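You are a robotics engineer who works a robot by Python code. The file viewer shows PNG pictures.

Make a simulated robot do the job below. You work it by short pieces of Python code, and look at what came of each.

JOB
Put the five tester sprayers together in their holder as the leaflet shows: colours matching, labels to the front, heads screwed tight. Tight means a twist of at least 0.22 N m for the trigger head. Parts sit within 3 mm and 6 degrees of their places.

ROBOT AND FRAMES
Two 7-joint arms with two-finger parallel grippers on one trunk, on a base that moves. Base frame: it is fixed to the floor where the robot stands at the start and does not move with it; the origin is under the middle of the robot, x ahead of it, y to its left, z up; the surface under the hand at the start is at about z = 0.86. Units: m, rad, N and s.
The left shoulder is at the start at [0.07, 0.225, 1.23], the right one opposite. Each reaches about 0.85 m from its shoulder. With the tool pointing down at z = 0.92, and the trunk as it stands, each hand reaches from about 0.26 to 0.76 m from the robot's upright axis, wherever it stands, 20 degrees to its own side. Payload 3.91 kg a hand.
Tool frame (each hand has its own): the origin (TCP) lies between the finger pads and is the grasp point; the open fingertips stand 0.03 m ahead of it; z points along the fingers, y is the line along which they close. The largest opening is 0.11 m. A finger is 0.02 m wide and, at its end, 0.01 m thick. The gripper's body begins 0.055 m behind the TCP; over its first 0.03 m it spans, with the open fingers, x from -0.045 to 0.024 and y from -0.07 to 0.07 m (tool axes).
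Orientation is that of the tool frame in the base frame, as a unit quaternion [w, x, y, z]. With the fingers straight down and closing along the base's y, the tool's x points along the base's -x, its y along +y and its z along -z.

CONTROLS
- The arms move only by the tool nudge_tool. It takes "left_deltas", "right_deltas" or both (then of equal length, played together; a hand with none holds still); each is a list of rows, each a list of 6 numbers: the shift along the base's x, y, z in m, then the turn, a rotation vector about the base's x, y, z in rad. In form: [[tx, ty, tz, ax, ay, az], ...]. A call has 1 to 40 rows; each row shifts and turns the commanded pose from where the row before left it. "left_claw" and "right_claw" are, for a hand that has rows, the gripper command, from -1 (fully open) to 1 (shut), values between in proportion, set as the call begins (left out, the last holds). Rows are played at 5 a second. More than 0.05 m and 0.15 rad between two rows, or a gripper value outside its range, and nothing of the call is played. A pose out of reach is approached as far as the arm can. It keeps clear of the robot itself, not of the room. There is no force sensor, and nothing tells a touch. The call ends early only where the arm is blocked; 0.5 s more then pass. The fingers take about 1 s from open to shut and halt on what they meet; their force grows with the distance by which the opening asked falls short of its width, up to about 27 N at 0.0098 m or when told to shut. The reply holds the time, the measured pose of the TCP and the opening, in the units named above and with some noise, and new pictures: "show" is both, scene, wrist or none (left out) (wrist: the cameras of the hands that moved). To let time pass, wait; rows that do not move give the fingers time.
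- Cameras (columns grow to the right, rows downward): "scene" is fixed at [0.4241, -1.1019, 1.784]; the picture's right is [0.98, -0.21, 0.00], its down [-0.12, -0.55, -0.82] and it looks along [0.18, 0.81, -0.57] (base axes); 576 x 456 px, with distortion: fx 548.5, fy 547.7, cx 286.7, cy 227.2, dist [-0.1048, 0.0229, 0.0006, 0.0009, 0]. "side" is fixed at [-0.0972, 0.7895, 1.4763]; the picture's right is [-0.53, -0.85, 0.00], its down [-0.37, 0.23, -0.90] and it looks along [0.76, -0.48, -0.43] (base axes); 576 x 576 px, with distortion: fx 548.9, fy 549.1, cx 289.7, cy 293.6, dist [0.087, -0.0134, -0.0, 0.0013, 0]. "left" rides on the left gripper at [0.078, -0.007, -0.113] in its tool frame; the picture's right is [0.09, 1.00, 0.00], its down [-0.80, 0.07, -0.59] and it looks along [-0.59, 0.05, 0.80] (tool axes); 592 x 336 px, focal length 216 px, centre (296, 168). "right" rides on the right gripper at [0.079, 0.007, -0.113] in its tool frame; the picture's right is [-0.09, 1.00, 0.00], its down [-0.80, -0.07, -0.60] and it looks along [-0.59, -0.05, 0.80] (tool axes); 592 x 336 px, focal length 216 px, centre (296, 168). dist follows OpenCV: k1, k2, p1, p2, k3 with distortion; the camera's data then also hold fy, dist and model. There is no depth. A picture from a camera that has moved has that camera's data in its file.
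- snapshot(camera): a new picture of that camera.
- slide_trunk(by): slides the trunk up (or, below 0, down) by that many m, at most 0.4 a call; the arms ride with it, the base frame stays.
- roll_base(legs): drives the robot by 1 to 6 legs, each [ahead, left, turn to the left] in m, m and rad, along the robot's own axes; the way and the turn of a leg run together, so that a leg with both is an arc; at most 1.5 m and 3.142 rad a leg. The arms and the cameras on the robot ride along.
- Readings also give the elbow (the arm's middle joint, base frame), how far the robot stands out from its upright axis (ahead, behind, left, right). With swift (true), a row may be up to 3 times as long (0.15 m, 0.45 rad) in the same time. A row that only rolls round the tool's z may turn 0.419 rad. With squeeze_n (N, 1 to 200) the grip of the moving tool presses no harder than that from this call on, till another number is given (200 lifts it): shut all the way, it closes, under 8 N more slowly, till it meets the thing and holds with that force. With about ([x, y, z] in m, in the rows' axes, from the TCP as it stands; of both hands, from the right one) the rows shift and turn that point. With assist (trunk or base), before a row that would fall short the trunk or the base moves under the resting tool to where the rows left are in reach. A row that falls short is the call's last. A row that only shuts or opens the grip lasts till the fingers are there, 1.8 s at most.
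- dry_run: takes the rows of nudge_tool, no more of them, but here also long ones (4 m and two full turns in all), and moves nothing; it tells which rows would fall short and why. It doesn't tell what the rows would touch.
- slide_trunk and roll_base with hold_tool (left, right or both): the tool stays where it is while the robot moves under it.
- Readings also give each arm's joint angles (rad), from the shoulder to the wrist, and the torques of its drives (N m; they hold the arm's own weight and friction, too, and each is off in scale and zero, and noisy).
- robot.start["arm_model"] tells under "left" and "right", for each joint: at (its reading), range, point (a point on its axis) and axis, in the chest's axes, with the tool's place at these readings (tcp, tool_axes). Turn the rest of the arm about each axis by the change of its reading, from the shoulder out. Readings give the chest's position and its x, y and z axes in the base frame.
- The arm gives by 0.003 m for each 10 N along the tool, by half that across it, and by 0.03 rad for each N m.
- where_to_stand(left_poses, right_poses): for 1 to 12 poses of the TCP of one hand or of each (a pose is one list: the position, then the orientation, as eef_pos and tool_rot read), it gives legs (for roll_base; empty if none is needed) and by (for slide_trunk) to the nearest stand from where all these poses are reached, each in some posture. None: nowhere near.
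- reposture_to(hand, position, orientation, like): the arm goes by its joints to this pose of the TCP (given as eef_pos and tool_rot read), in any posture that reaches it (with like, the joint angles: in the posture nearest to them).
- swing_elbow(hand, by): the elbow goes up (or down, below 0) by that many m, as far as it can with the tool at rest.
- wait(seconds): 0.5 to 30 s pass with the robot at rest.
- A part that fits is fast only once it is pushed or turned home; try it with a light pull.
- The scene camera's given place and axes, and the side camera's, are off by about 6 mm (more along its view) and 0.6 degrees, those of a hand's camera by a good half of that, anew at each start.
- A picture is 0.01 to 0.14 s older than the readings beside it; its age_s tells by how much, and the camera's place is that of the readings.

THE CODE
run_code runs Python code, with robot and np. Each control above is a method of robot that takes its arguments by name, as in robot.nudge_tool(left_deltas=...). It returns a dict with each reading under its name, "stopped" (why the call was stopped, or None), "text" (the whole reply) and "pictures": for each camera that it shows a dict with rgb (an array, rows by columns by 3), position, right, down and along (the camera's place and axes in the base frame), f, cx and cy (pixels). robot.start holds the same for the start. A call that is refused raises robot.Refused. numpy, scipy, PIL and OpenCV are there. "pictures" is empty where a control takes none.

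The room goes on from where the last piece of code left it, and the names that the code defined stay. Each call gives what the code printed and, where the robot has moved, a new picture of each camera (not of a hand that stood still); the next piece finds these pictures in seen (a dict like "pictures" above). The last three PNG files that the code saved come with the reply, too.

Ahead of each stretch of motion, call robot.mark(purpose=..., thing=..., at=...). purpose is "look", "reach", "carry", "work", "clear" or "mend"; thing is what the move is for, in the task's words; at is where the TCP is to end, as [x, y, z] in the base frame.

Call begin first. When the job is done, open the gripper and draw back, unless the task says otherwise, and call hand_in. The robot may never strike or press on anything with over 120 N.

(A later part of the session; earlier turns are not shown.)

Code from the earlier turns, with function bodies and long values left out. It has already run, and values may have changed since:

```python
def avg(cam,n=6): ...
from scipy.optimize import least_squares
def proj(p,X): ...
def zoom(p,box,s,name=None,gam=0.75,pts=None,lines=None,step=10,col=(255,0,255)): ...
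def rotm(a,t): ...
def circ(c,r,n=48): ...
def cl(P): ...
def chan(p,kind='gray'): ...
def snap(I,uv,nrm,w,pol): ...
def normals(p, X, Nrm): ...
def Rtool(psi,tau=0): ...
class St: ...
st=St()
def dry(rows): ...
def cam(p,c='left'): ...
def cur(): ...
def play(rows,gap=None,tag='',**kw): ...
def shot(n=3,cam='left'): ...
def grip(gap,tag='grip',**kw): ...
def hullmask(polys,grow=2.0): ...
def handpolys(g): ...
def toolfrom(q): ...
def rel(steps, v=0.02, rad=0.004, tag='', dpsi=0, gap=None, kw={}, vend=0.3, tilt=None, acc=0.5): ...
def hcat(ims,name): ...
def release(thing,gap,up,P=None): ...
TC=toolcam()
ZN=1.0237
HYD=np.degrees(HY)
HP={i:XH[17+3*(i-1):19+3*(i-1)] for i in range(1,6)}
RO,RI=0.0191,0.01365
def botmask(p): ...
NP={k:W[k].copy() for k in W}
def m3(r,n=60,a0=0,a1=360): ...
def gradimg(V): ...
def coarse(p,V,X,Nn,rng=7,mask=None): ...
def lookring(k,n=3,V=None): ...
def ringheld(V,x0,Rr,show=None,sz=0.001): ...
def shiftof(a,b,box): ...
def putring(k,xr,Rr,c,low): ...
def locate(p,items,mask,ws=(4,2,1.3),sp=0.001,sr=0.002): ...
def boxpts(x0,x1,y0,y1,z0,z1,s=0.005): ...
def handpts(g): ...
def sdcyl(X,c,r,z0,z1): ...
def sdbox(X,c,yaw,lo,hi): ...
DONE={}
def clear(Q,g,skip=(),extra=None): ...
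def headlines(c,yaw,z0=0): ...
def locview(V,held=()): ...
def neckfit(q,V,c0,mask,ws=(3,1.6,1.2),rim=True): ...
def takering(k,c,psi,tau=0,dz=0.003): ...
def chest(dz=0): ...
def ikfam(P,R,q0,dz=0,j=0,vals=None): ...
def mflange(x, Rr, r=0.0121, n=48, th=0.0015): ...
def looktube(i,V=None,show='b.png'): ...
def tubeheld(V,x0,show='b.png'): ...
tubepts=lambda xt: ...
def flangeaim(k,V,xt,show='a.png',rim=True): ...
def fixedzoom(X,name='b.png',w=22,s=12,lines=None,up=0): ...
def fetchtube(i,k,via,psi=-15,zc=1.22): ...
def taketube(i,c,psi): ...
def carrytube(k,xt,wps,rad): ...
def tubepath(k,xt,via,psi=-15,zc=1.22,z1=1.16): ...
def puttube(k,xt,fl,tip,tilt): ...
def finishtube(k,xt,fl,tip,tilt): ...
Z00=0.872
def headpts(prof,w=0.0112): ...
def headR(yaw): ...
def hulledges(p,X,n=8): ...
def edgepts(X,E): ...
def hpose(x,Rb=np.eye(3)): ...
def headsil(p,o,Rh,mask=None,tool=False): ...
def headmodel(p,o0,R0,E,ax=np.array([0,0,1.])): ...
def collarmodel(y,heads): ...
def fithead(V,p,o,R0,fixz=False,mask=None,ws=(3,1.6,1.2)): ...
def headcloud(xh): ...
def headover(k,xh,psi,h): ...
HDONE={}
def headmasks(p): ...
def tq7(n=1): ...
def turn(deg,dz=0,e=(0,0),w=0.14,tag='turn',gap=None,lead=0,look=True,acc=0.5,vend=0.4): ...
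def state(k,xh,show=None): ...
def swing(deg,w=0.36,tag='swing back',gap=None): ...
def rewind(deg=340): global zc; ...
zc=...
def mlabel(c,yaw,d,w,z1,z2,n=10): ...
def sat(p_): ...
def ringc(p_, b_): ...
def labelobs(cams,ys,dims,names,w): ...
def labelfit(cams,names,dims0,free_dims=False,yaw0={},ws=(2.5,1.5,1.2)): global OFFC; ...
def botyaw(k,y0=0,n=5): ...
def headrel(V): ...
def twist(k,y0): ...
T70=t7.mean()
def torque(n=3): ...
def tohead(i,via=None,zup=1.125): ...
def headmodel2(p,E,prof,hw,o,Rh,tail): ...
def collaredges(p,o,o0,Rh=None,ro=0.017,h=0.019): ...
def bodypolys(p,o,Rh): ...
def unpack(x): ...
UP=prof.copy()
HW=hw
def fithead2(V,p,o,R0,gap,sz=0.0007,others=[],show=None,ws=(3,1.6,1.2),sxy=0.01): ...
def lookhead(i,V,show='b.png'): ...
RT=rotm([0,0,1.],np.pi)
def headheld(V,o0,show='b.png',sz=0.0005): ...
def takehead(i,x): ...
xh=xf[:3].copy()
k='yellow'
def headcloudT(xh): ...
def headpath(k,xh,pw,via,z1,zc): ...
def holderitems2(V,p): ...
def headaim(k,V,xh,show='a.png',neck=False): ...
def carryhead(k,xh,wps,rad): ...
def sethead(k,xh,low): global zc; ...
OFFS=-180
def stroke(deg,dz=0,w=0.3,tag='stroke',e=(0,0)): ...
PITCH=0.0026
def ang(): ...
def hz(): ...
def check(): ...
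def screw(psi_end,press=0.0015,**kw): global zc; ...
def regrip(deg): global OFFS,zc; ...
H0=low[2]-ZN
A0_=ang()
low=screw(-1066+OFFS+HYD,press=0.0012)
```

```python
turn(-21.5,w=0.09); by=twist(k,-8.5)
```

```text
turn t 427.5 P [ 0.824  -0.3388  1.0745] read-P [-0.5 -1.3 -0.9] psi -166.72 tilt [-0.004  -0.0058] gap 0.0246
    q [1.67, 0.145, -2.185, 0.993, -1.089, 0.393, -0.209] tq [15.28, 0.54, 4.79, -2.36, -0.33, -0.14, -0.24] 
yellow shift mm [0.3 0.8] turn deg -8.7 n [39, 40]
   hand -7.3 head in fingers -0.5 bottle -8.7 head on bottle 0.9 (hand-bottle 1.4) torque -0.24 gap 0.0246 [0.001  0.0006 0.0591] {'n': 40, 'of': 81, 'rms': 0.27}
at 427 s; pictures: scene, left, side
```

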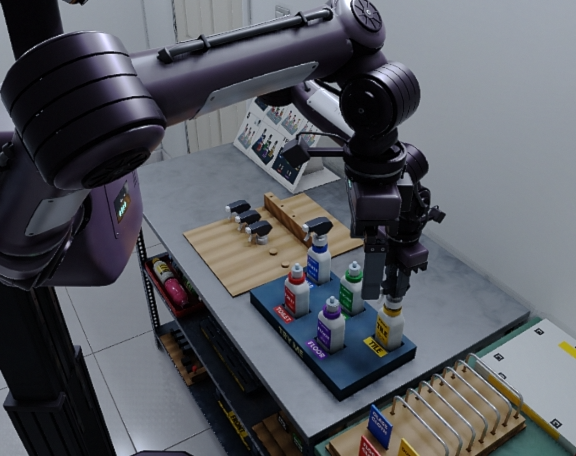

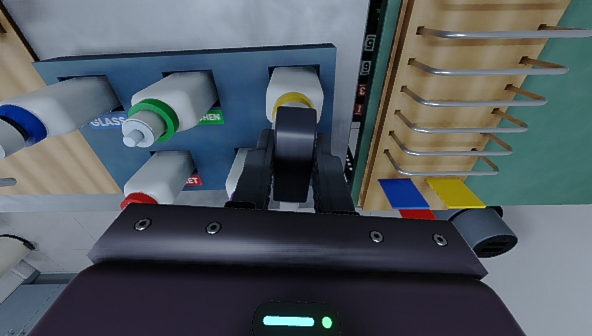

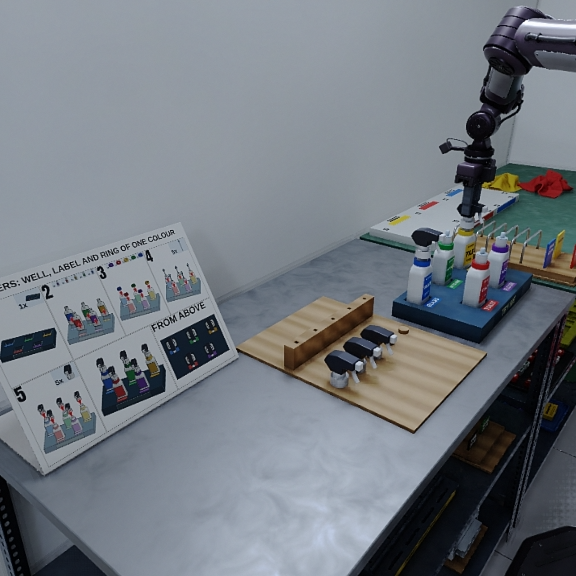

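```python
def finishhead(k):
    global zc
    T=-(tq7()-T70); by=twist(k,-8.7); print('   TWIST',round(T,2))
    if T<0.36: return False
    turn(-by+0.3+np.degrees(0.03*T)+0.4,dz=hz()-zc,w=0.06); by=twist(k,0)
    if abs(by)>3: return False
    release('trigger head',0.045,1.137); HDONE[k]=HYD-2; DONE[k]=(0.047,ZN-0.012+0.067)
    by=twist(k,0); fixedzoom([*NP[k],ZN-0.02],'b.png',w=30,s=10,up=12); return True
turn(-3.6,w=0.04); print(finishhead(k))
```

```text
turn t 428.2 P [ 0.8236 -0.3392  1.0745] read-P [ 0.1 -0.5 -0.9] psi -169.91 tilt [-0.007  -0.0054] gap 0.0246
    q [1.676, 0.147, -2.197, 0.997, -1.079, 0.401, -0.26] tq [15.7, 0.54, 4.71, -2.47, -0.18, -0.12, -0.44] 
yellow shift mm [0.4 0.7] turn deg -9.0 n [40, 40]
   hand -10.5 head in fingers -0.2 bottle -9.0 head on bottle -1.8 (hand-bottle -1.5) torque -0.44 gap 0.0246 [0.0009 0.0005 0.0591] {'n': 40, 'of': 81, 'rms': 0.25}
   TWIST 0.46
turn t 429.7 P [ 0.8225 -0.3382  1.0739] read-P [ 0.6 -1.9 -0.4] psi -160.09 tilt [-0.0024 -0.0056] gap 0.0246
    q [1.656, 0.152, -2.152, 0.984, -1.115, 0.368, -0.113] tq [15.98, 0.86, 6.14, -2.57, -0.09, 0.15, 0.01] 
yellow shift mm [0.1 0.8] turn deg 1.4 n [40, 40]
   hand -0.7 head in fingers -0.5 bottle 1.4 head on bottle -2.6 (hand-bottle -2.1) torque 0.01 gap 0.0246 [0.001  0.0006 0.0588] {'n': 41, 'of': 81, 'rms': 0.29}
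open t 430.4 P [ 0.8225 -0.3378  1.0741] read-P [ 0.7 -2.  -0.4] psi -160.07 tilt [-0.0025 -0.0044] gap 0.0456
    q [1.656, 0.15, -2.152, 0.983, -1.117, 0.37, -0.115] tq [16.7, -0.24, 5.62, -2.77, -0.09, 0.08, -0.05] 
yellow shift mm [0.3 0.5] turn deg 1.3 n [40, 40]
   hand -0.7 head in fingers 0.6 bottle 1.3 head on bottle -1.5 (hand-bottle -2.0) torque -0.05 gap 0.0456 [0.0004 0.002  0.0613] {'n': 71, 'of': 81, 'rms': 0.28}
True
at 430 s; pictures: scene, left, side, b.png
```

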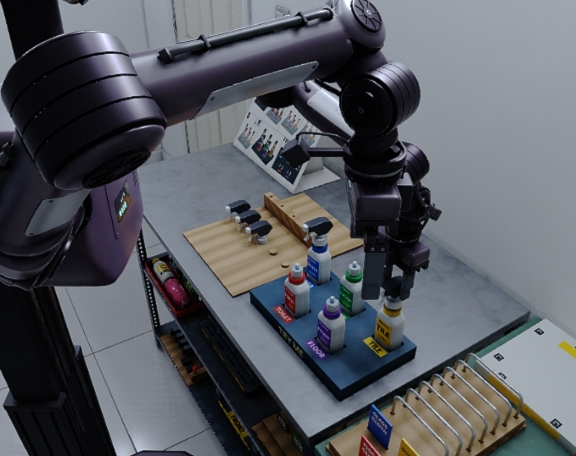

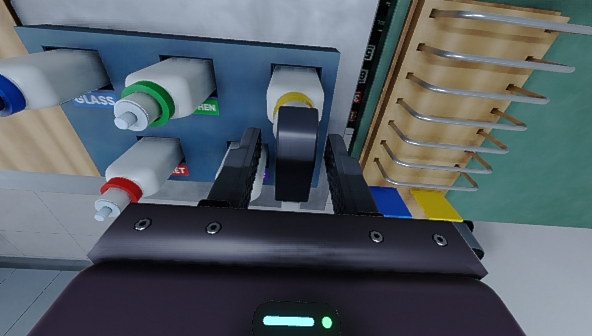

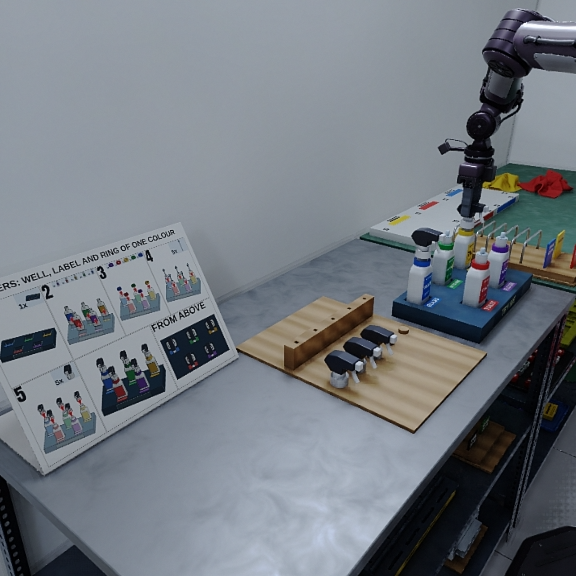

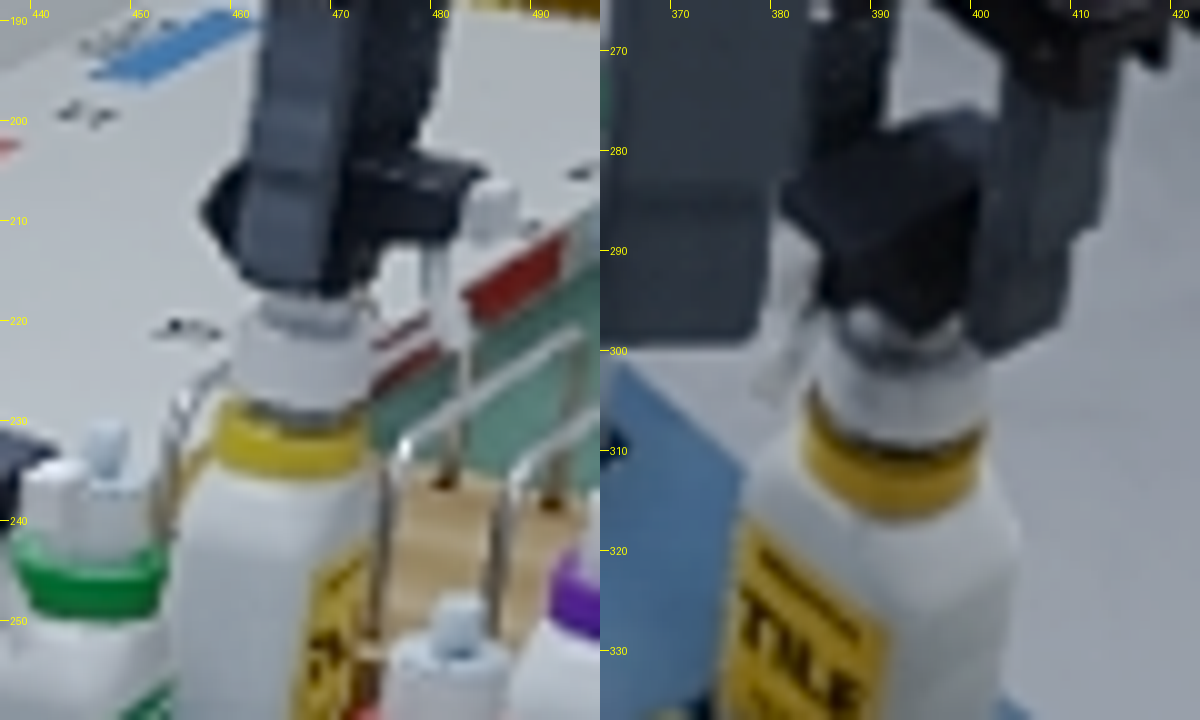

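```python
REF1={c_:avg(c_,8) for c_ in('side','scene')}
i=3; V=tohead(i,zup=1.128); x=lookhead(i,V,None)
if np.linalg.norm(x[:3]-np.r_[HP[i],Z00])<0.004:
    V,xf=takehead(i,x); xh=xf[:3].copy(); k='green'
    if st.r['left_finger_gap']<0.0252 and np.linalg.norm(xh-[0,0.001,0.0615])<0.004:
        pw=HYD-180+8
        for via,z1 in (([(0.695,-0.03,1.168),(0.745,-0.15,1.168)],1.11),([(0.66,0.04,1.13),(0.70,-0.04,1.168),(0.745,-0.15,1.168)],1.06)):
            wps,rad,ok=headpath(k,xh,pw,via,z1,1.15)
            if ok: break
        if ok: low=carryhead(k,xh,wps,rad); BY0=botyaw(k,0)[0]
```

```text
20 {'blue': np.float64(9.9), 'H3': np.float64(13.8), 'H2': np.float64(20.6)}
to head t 435.5 P [0.6314 0.1245 0.9738] read-P [ 0.7 -2.2 -1.6] psi -161.16 tilt [0.0008 0.0018] gap 0.0456
    q [1.637, 1.532, -2.302, 1.623, -0.906, -0.031, -0.951] tq [5.39, -0.8, 7.13, -0.51, -0.1, 0.06, 0.07] 
wait t 436.0 P [0.6312 0.1248 0.9736] read-P [ 0.7 -2.3 -1.6] psi -161.13 tilt [0.0007 0.0023] gap 0.0456
    q [1.637, 1.532, -2.302, 1.623, -0.906, -0.031, -0.951] tq [5.43, -0.29, 6.99, -0.58, -0.06, 0.0, 0.04] 
head 3 [0.6292 0.1219 0.8723] vs map [-0.9888 -0.3221  0.2885] yaw 18.85 {'n': (68, 20), 'rms': 0.23}
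down t 437.8 P [0.6308 0.1214 0.9334] read-P [-0.5 -0.1  0.5] psi -160.92 tilt [ 0.0006 -0.0017] gap 0.0456
    q [1.466, 1.44, -2.278, 1.553, -0.754, -0.003, -0.911] tq [6.11, 1.56, 6.26, -0.57, -0.06, 0.04, 0.01] 
grip t 438.6 P [0.6301 0.1213 0.932 ] read-P [ 0.5 -0.   1.8] psi -161.05 tilt [-0.0032  0.0015] gap 0.0248
    q [1.464, 1.436, -2.276, 1.55, -0.754, 0.002, -0.911] tq [5.57, 1.11, 6.44, -0.34, -0.04, 0.09, 0.02] 
   expected [-0.001  -0.001   0.0613]
   head in hand [-0.0014  0.001   0.061 ] turn 0.0 {'n': (47, 24), 'rms': 0.21}
19 row 17, 18, 19 (row 17: joint 1, 2 at its end (1 is at the shoulder); short by 0.004 m and 0.0 rad; another posture of the arm reaches the last pose; with assist the robot looks for a place from which the rows are in reach) {'green': np.float64(7.0), 'H2': np.float64(24.5), 'blue': np.float64(24.6)}
18 None {'green': np.float64(7.0), 'blue': np.float64(22.1), 'H2': np.float64(24.5)}
carry t 442.7 P [ 0.7808 -0.2171  1.1055] read-P [-0.5 -1.3  0.1] psi -151.24 tilt [ 0.0041 -0.0012] gap 0.0239
    q [1.785, 0.609, -2.093, 1.489, -1.189, 0.201, 0.014] tq [14.27, -0.69, 8.3, -1.87, 0.0, -0.09, 0.03] 
wait t 443.2 P [ 0.7787 -0.2181  1.1046] read-P [ 1.3 -1.4  2.2] psi -151.29 tilt [ 0.0034 -0.0014] gap 0.0239
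    q [1.787, 0.609, -2.093, 1.489, -1.189, 0.201, 0.014] tq [14.7, -0.3, 8.06, -1.21, -0.09, -0.02, 0.03] 
   head in hand [-0.0002  0.0016  0.061 ] turn 0.2 {'n': (14, 16), 'rms': 0.31}
   located [ 0.7791 -0.2169  1.1051] [ 0.0043 -0.001  -0.0013] {'n': 164, 'of': 164, 'rms': 0.18, 'd': array([-0.5, -0.4, -1. ,  0.2, -1.6,  0.4])} 
   collar [ 0.7784 -0.2182  1.0441] to neck mm [0.2289 0.7575] height 20.4
green shift mm [-0.   0.1] turn deg 1.0 n [37, 40]
at 443 s; pictures: scene, left, side, a.png, b.png
```

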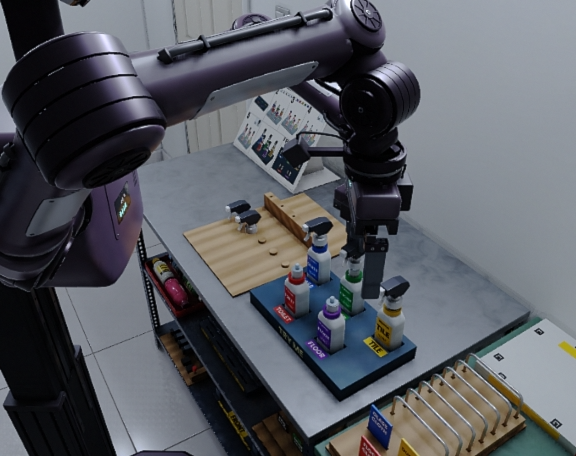

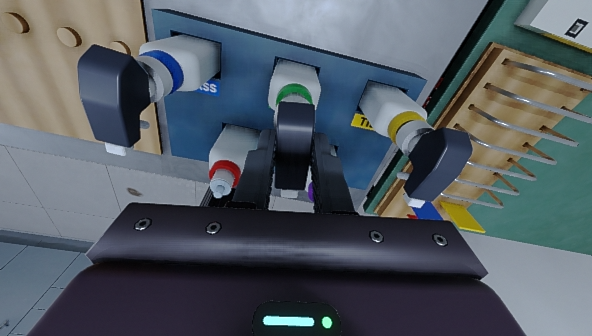

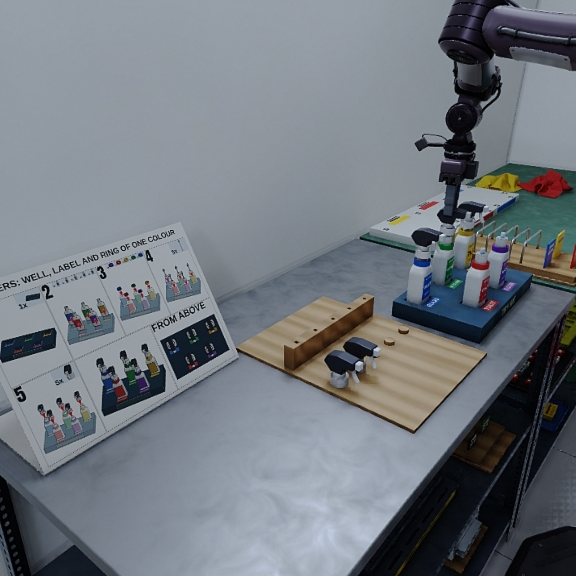

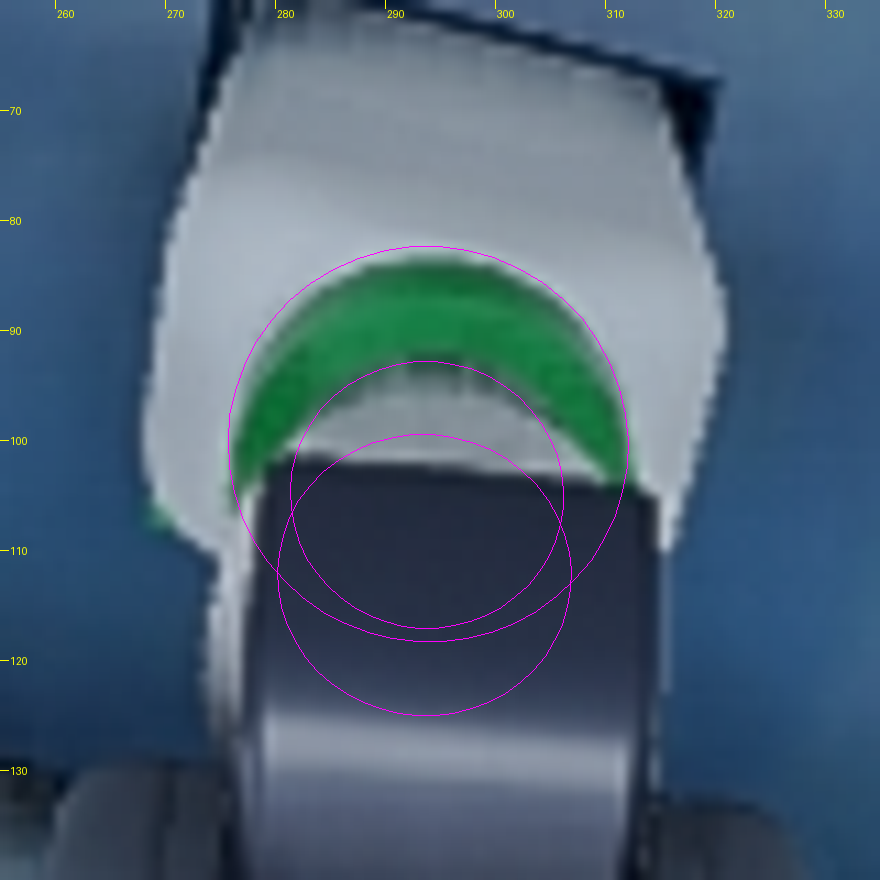

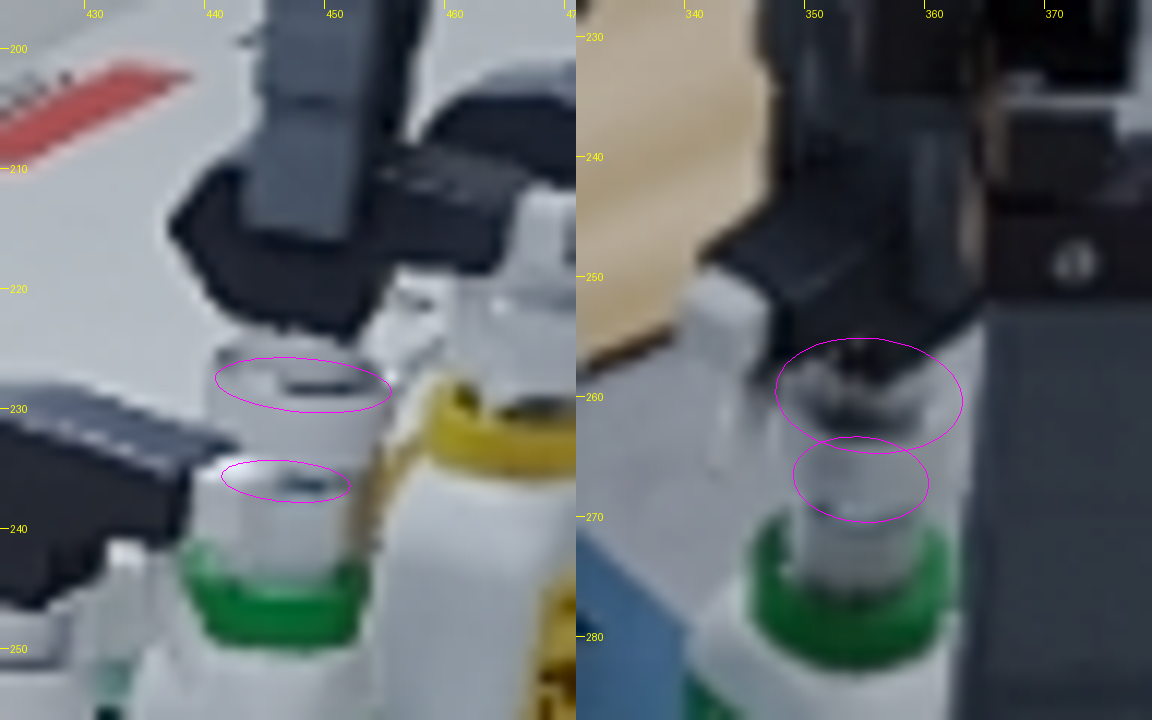

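```python
V=shot(4)
for z0 in (0.070,0.075,0.078):
    x2=headheld(V,[0,0.001,z0],'a.png' if z0==0.075 else None,sz=0.01)
S=avg('side',8); C=avg('scene',8)
for nm,ref,now,box in (('tray corner side',REF1['side'],S,(395,405,435,435)),('rack side',REF1['side'],S,(280,335,310,372)),('H1 side',REF1['side'],S,(322,348,362,392)),('tray corner scene',REF1['scene'],C,(178,225,200,245)),('rack scene',REF1['scene'],C,(260,188,285,210)),('blue head side',REF1['side'],S,(408,225,436,248)),('blue head scene',REF1['scene'],C,(298,214,334,238))):
    print(nm,shiftof(ref,now,box))
hcat([zoom(REF1['side'],(230,280,500,440),3,gam=0.8),zoom(S,(230,280,500,440),3,gam=0.8)],'b.png')
zoom(V,(200,60,390,220),6,'c.png',gam=0.6)
```

```text
head in hand [-0.0031  0.001   0.0783] turn -0.3 {'n': (42, 14), 'rms': 0.26}
   head in hand [0.0005 0.0006 0.0748] turn -0.1 {'n': (34, 21), 'rms': 0.27}
   head in hand [0.0005 0.0006 0.0749] turn -0.1 {'n': (34, 21), 'rms': 0.27}
tray corner side (array([0., 0.], dtype=float32), 0.998)
rack side (array([ 0.  , -0.01], dtype=float32), 1.0)
H1 side (array([-0.  ,  0.01], dtype=float32), 1.0)
tray corner scene (array([ 0.01, -0.02], dtype=float32), 0.993)
rack scene (array([-0.02, -0.01], dtype=float32), 1.0)
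blue head side (array([ 0.  , -0.01], dtype=float32), 1.0)
blue head scene (array([-0.03, -0.01], dtype=float32), 0.999)
at 443 s; pictures: a.png, b.png, c.png
```

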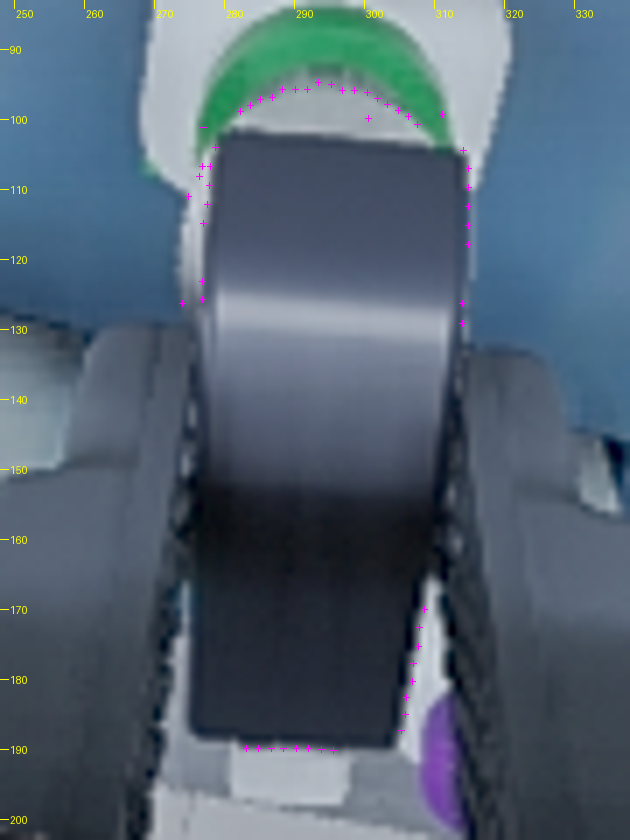

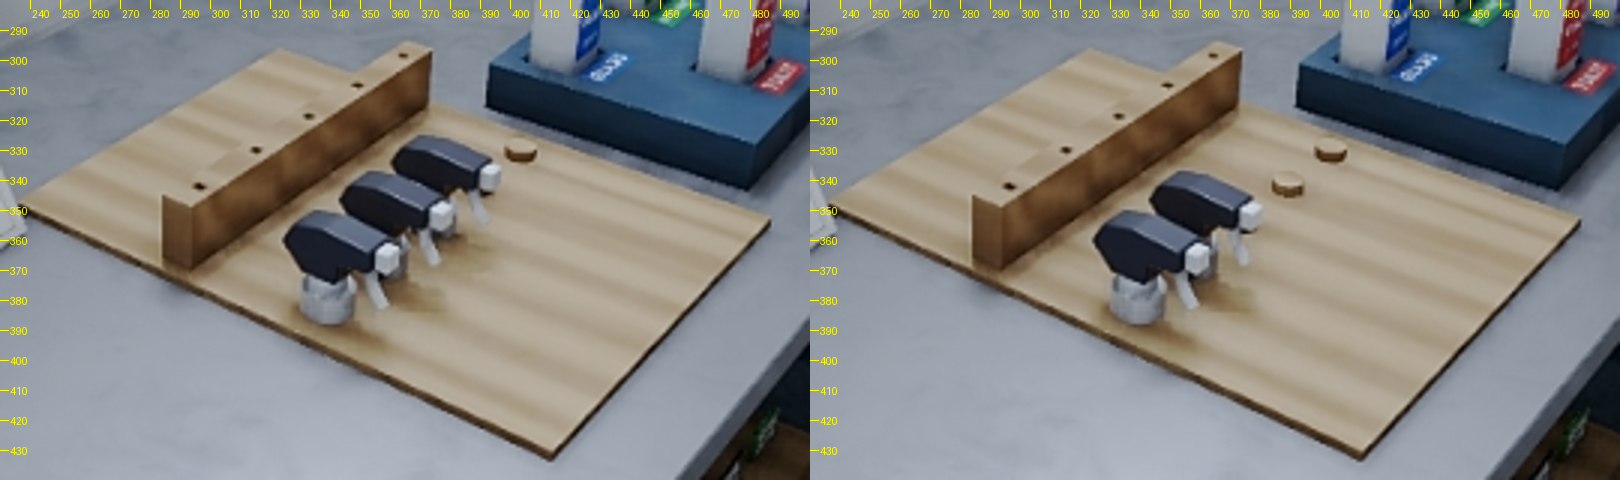

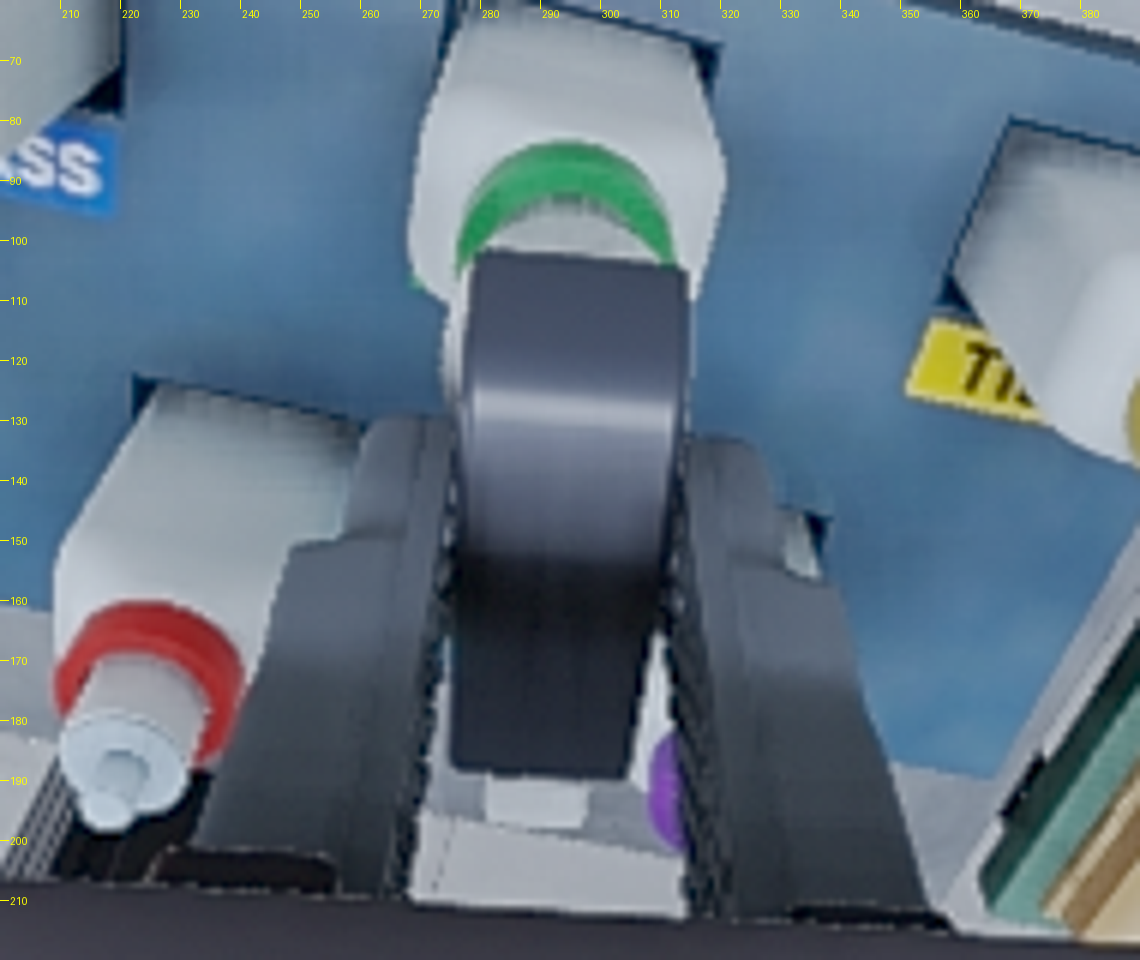

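```python
def heldpose(V,x0,show='a.png'):
    # x, y, z of the collar's lower centre in the tool frame, and the lean about the closing axis
    x=np.array(x0,float); gap=st.r['left_finger_gap']; o=x[:3].copy()
    t=np.radians(np.arange(0,360,5)); oo=np.c_[np.cos(t),np.sin(t),0*t]; tg=np.c_[-np.sin(t),np.cos(t),0*t]; a=oo[:,0]>0.15
    def col(y):
        R_=rotm([0,1.,0],y[3]); return y[:3]+0.017*oo[a]@R_.T,(tg[a]@R_.T,oo[a]@R_.T)
    RR=lambda y:rotm([0,1.,0],y[3])@RT
    for w in (3,2,1.5,1.2):
        E=headsil(TC,x[:3],RR(x)); hp=handpolys(gap); m1=hullmask(hp,1.0); m2=hullmask(hp+bodypolys(TC,x[:3],RR(x)),1.2)
        X,Nn=headmodel2(TC,E,UP,HW,x[:3],RR(x),True); uv,n1=normals(TC,X,Nn); d,g=snap(chan(V),uv,n1,w,1); t1=uv+n1*d[:,None]; k1=(g>4)&m1(uv)
        X,Nn=col(x); uv,n2=normals(TC,X,Nn); d,g=snap(np.asarray(V['rgbf']),uv,n2,min(w,2),0); t2=uv+n2*d[:,None]; k2=(g>6)&m2(uv)
        def f(y):
            e=np.r_[((proj(TC,headmodel2(TC,E,UP,HW,y[:3],RR(y),True)[0])-t1)*n1).sum(1)[k1],((proj(TC,col(y)[0])-t2)*n2).sum(1)[k2]]
            c=max(0.3,w/5); return np.sign(e)*c*np.sqrt(np.log1p((e/c)**2))
        s=least_squares(f,x,x_scale=[1e-3]*3+[1e-2]); x=s.x
    cov=np.linalg.inv(s.jac.T@s.jac)*0.25**2
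    print(x[:3],'lean deg',round(np.degrees(x[3]),2),'sd',np.sqrt(np.diag(cov)),k1.sum(),k2.sum(),np.sqrt(np.mean(s.fun**2)))
    if show: tc=dict(TC); tc['rgb']=V['rgb']; zoom(tc,(255,80,335,210),7,show,pts=np.vstack([t1[k1],t2[k2]]),gam=0.6)
    return x
xp=heldpose(V,[0.0,0.001,0.077,0.05]); xp2=heldpose(V,[-0.002,0.001,0.078,0.0],None)
p=cam(V); q,info,pts=locate(p,holderitems2(V,p),hullmask(handpolys(0.024)+[proj(TC,headcloudT(xp[:3]))]+botmask(p)+headmasks(p)),ws=(3,2,1.3)); Pt,Rt=toolfrom(q)
Rh=Rt@rotm([0,1.,0],xp[3])@RT; o=Pt+Rt@xp[:3]; print('collar',o,(NP[k]-o[:2])*1000,(o[2]-ZN)*1000,'axis',Rh[:,2])
L=[cl(headpts(UP[[0,1,5,2,3,4]],HW)[sd::2]@Rh.T+o) for sd in(0,1)]+[cl(circ([0,0,-h_],0.017)@Rh.T+o) for h_ in(0,0.019)]
fixedzoom([*NP[k],ZN+0.03],'b.png',w=24,s=14,up=0,lines=L)
```

```text
[0.0004 0.0009 0.0763] lean deg 2.81 sd [0.0001 0.     0.0002 0.0017] 42 26 0.19189988870979138
[0.0004 0.0009 0.0763] lean deg 2.83 sd [0.0001 0.     0.0002 0.0017] 42 26 0.18864486608297462
collar [ 0.7799 -0.2172  1.0288] [-1.2856 -0.1972] 5.1137673997170285 axis [ 0.0441  0.0277 -0.9986]
at 443 s; pictures: a.png, b.png
```

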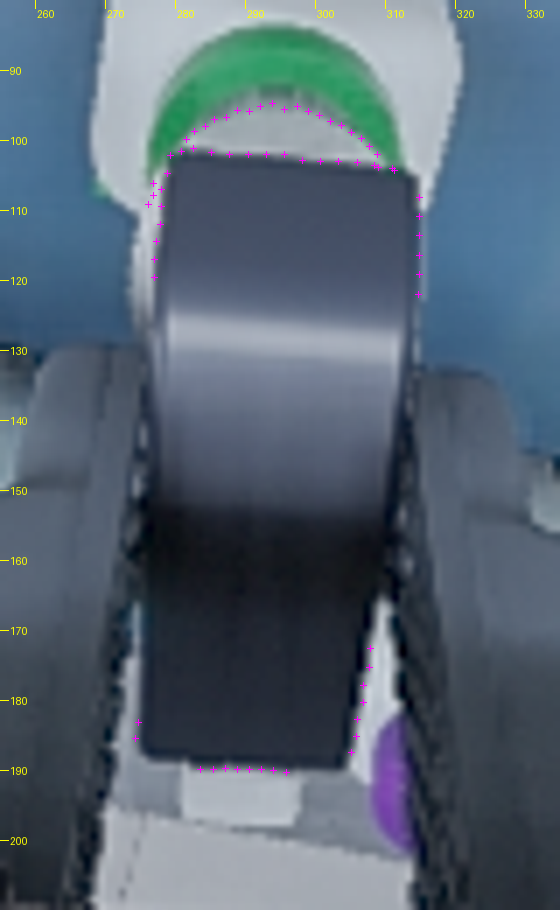

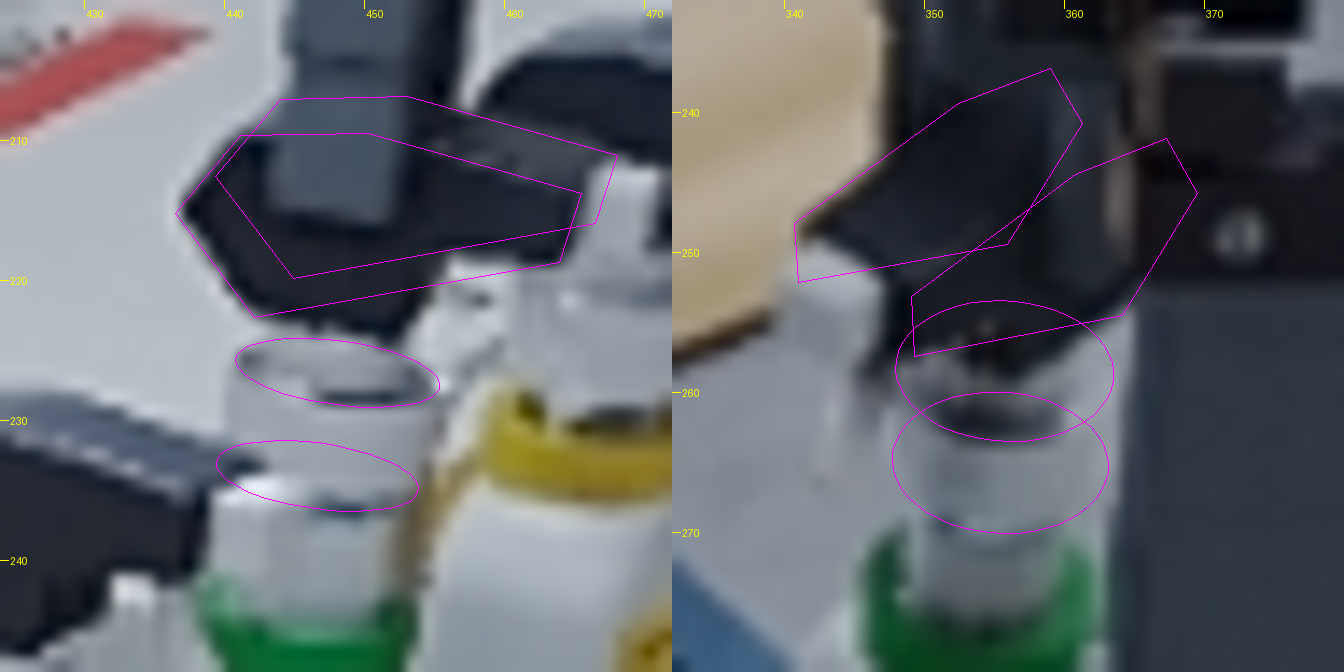

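```python
xh=xp[:3].copy(); LEAN=xp[3]
r1=np.cross(Rh[:,2],[0,0,-1.]); e=(NP[k]-o[:2])*0.8; ab=Rt@xh
f=np.array([0.15,0.35,0.35,0.15])
rows=[[float(e[0]*a),float(e[1]*a),float(-0.001*a),float(r1[0]*a),float(r1[1]*a),0.] for a in f]
st.tau=-np.degrees(LEAN); print((Rtool(st.psi,st.tau)@rotm([0,1.,0],LEAN))[:,2], r1, ab)
play(rows,None,'upright',about=[float(v) for v in ab])
V=shot(3); xp=heldpose(V,xp,None); xh=xp[:3].copy(); low,tilt=headaim(k,V,xh,'a.png'); print('head axis',(cur()[1]@rotm([0,1.,0],xp[3]))[:,2])
fixedzoom([*NP[k],ZN+0.01],'b.png',w=24,s=12,up=12,lines=[cl(circ([*NP[k],ZN-0.019],RO)),cl(circ(low,0.017))])
```

```text
[-0. -0. -1.] [-0.0277  0.0441  0.    ] [ 0.0009 -0.0003 -0.0763]
upright t 444.8 P [ 0.7817 -0.2141  1.106 ] read-P [-0.  -0.7 -2.1] psi -151.41 tilt [ 0.0045 -0.0069] gap 0.0239
    q [1.778, 0.616, -2.089, 1.456, -1.192, 0.251, -0.024] tq [14.85, -0.15, 8.09, -1.54, -0.02, -0.08, 0.07] 
[0.0025 0.0009 0.0749] lean deg 4.47 sd [0.0002 0.     0.0002 0.0022] 43 29 0.27429174296137004
   located [ 0.7799 -0.2131  1.1051] [ 0.0052 -0.0054 -0.0009] {'n': 156, 'of': 156, 'rms': 0.17, 'd': array([-1.6,  0.1,  1.3, -0.9, -1.6, -0.2])} 
   collar [ 0.7797 -0.2141  1.0302] to neck mm [-1.063  -3.3202] height 6.5
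head axis [ 0.0323  0.0184 -0.9993]
at 445 s; pictures: scene, left, side, a.png, b.png
```

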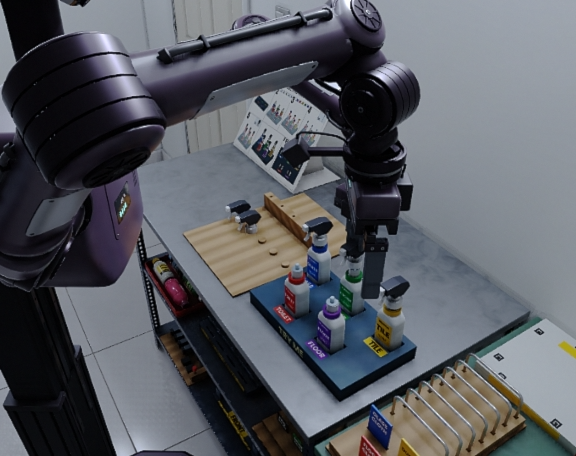

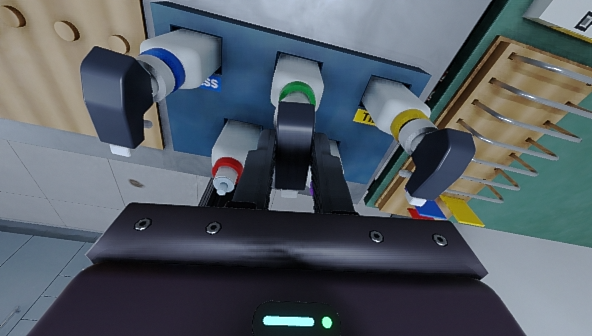

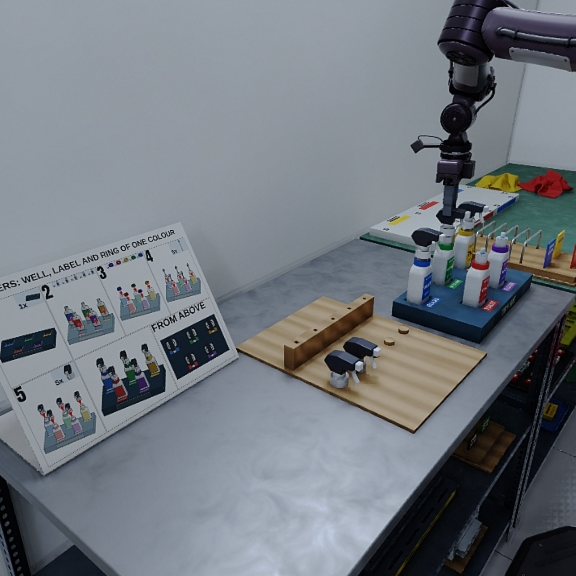

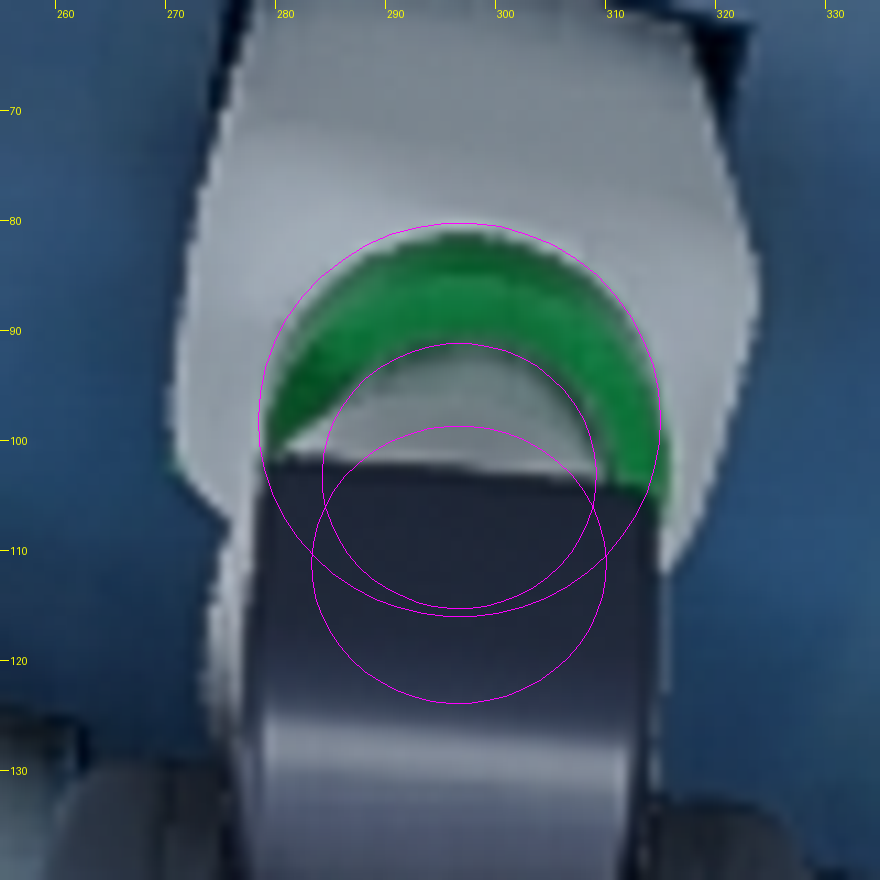

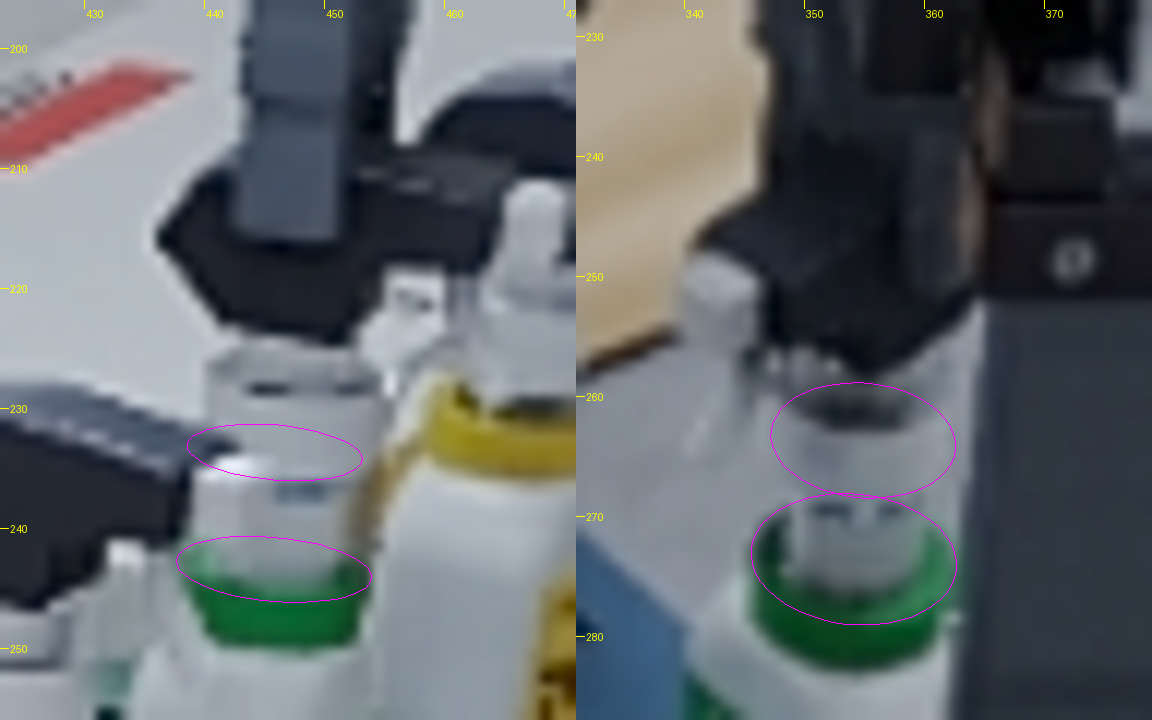

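```python
xh=xp2[:3].copy(); low,tilt=headaim(k,V,xh,None)
e=(NP[k]-low[:2])*0.8; h=low[2]-ZN-0.0035
rel([(e[0],e[1],-h)],v=0.002,tag='centre')
V=shot(3); low,tilt=headaim(k,V,xh,'a.png'); tq0=np.array(st.r['left_joint torques'])
if np.linalg.norm(NP[k]-low[:2])<0.0018:
    robot.mark(purpose='work',thing='trigger head',at=[float(v) for v in headover(k,np.array([0,0.001,0.062]),st.psi,-0.012)[:3]])
    e=(NP[k]-low[:2])*0.7; h=low[2]-ZN+0.0068; zc=-0.0068
    rel([(e[0],e[1],-0.001),(e[0],e[1],-h)],v=0.003,rad=0.001,tag='enter')
    V=shot(3); low,tilt=headaim(k,V,xh,'a.png'); print('   torque change',np.round(np.array(st.r['left_joint torques'])-tq0,1))
    xp=heldpose(V,xp2,'c.png'); BY0=botyaw(k,0)[0]
fixedzoom([*NP[k],ZN+0.01],'b.png',w=24,s=12,up=12,lines=[cl(circ([*NP[k],ZN-0.019],RO)),cl(circ(low,0.017))])
```

```text
located [ 0.7799 -0.2131  1.1051] [ 0.0052 -0.0054 -0.0009] {'n': 156, 'of': 156, 'rms': 0.17, 'd': array([-1.6,  0.1,  1.3, -0.9, -1.6, -0.2])} 
   collar [ 0.7778 -0.2151  1.0289] to neck mm [ 0.8297 -2.2455] height 5.2
centre t 445.4 P [ 0.7812 -0.2155  1.104 ] read-P [ 0.1 -1.9  0. ] psi -151.38 tilt [ 0.0052 -0.004 ] gap 0.0239
    q [1.775, 0.611, -2.089, 1.449, -1.19, 0.251, -0.024] tq [14.33, -0.71, 7.87, -1.81, -0.06, 0.01, 0.06] 
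   located [ 0.7809 -0.2148  1.1035] [ 0.0053 -0.0038 -0.0011] {'n': 159, 'of': 159, 'rms': 0.16, 'd': array([-0.6, -0.4,  0.3, -0.1, -0.9,  0.7])} 
   collar [ 0.7787 -0.2168  1.0272] to neck mm [-0.0403 -0.5972] height 3.5
enter t 446.8 P [ 0.7824 -0.2162  1.0979] read-P [ 0.4 -2.  -0.9] psi -151.45 tilt [ 0.0034 -0.0042] gap 0.0239
    q [1.756, 0.6, -2.091, 1.428, -1.18, 0.25, -0.031] tq [11.3, -0.65, 5.85, -1.72, 0.07, -0.29, 0.01] 
   located [ 0.7813 -0.2154  1.0968] [ 0.0044 -0.0033 -0.0005] {'n': 157, 'of': 157, 'rms': 0.15, 'd': array([-1.1, -0.4,  1.2, -0.2, -1.3, -0.4])} 
   collar [ 0.779  -0.2175  1.0205] to neck mm [-0.3668  0.121 ] height -3.2
   torque change [-3.   0.1 -2.   0.1  0.1 -0.3 -0. ]
[0.0001 0.0009 0.0764] lean deg 2.6 sd [0.0001 0.     0.0002 0.0017] 41 26 0.17386366441339182
green shift mm [-0.2 -0.4] turn deg 1.0 n [37, 40]
at 447 s; pictures: scene, left, side, a.png, c.png, b.png
```

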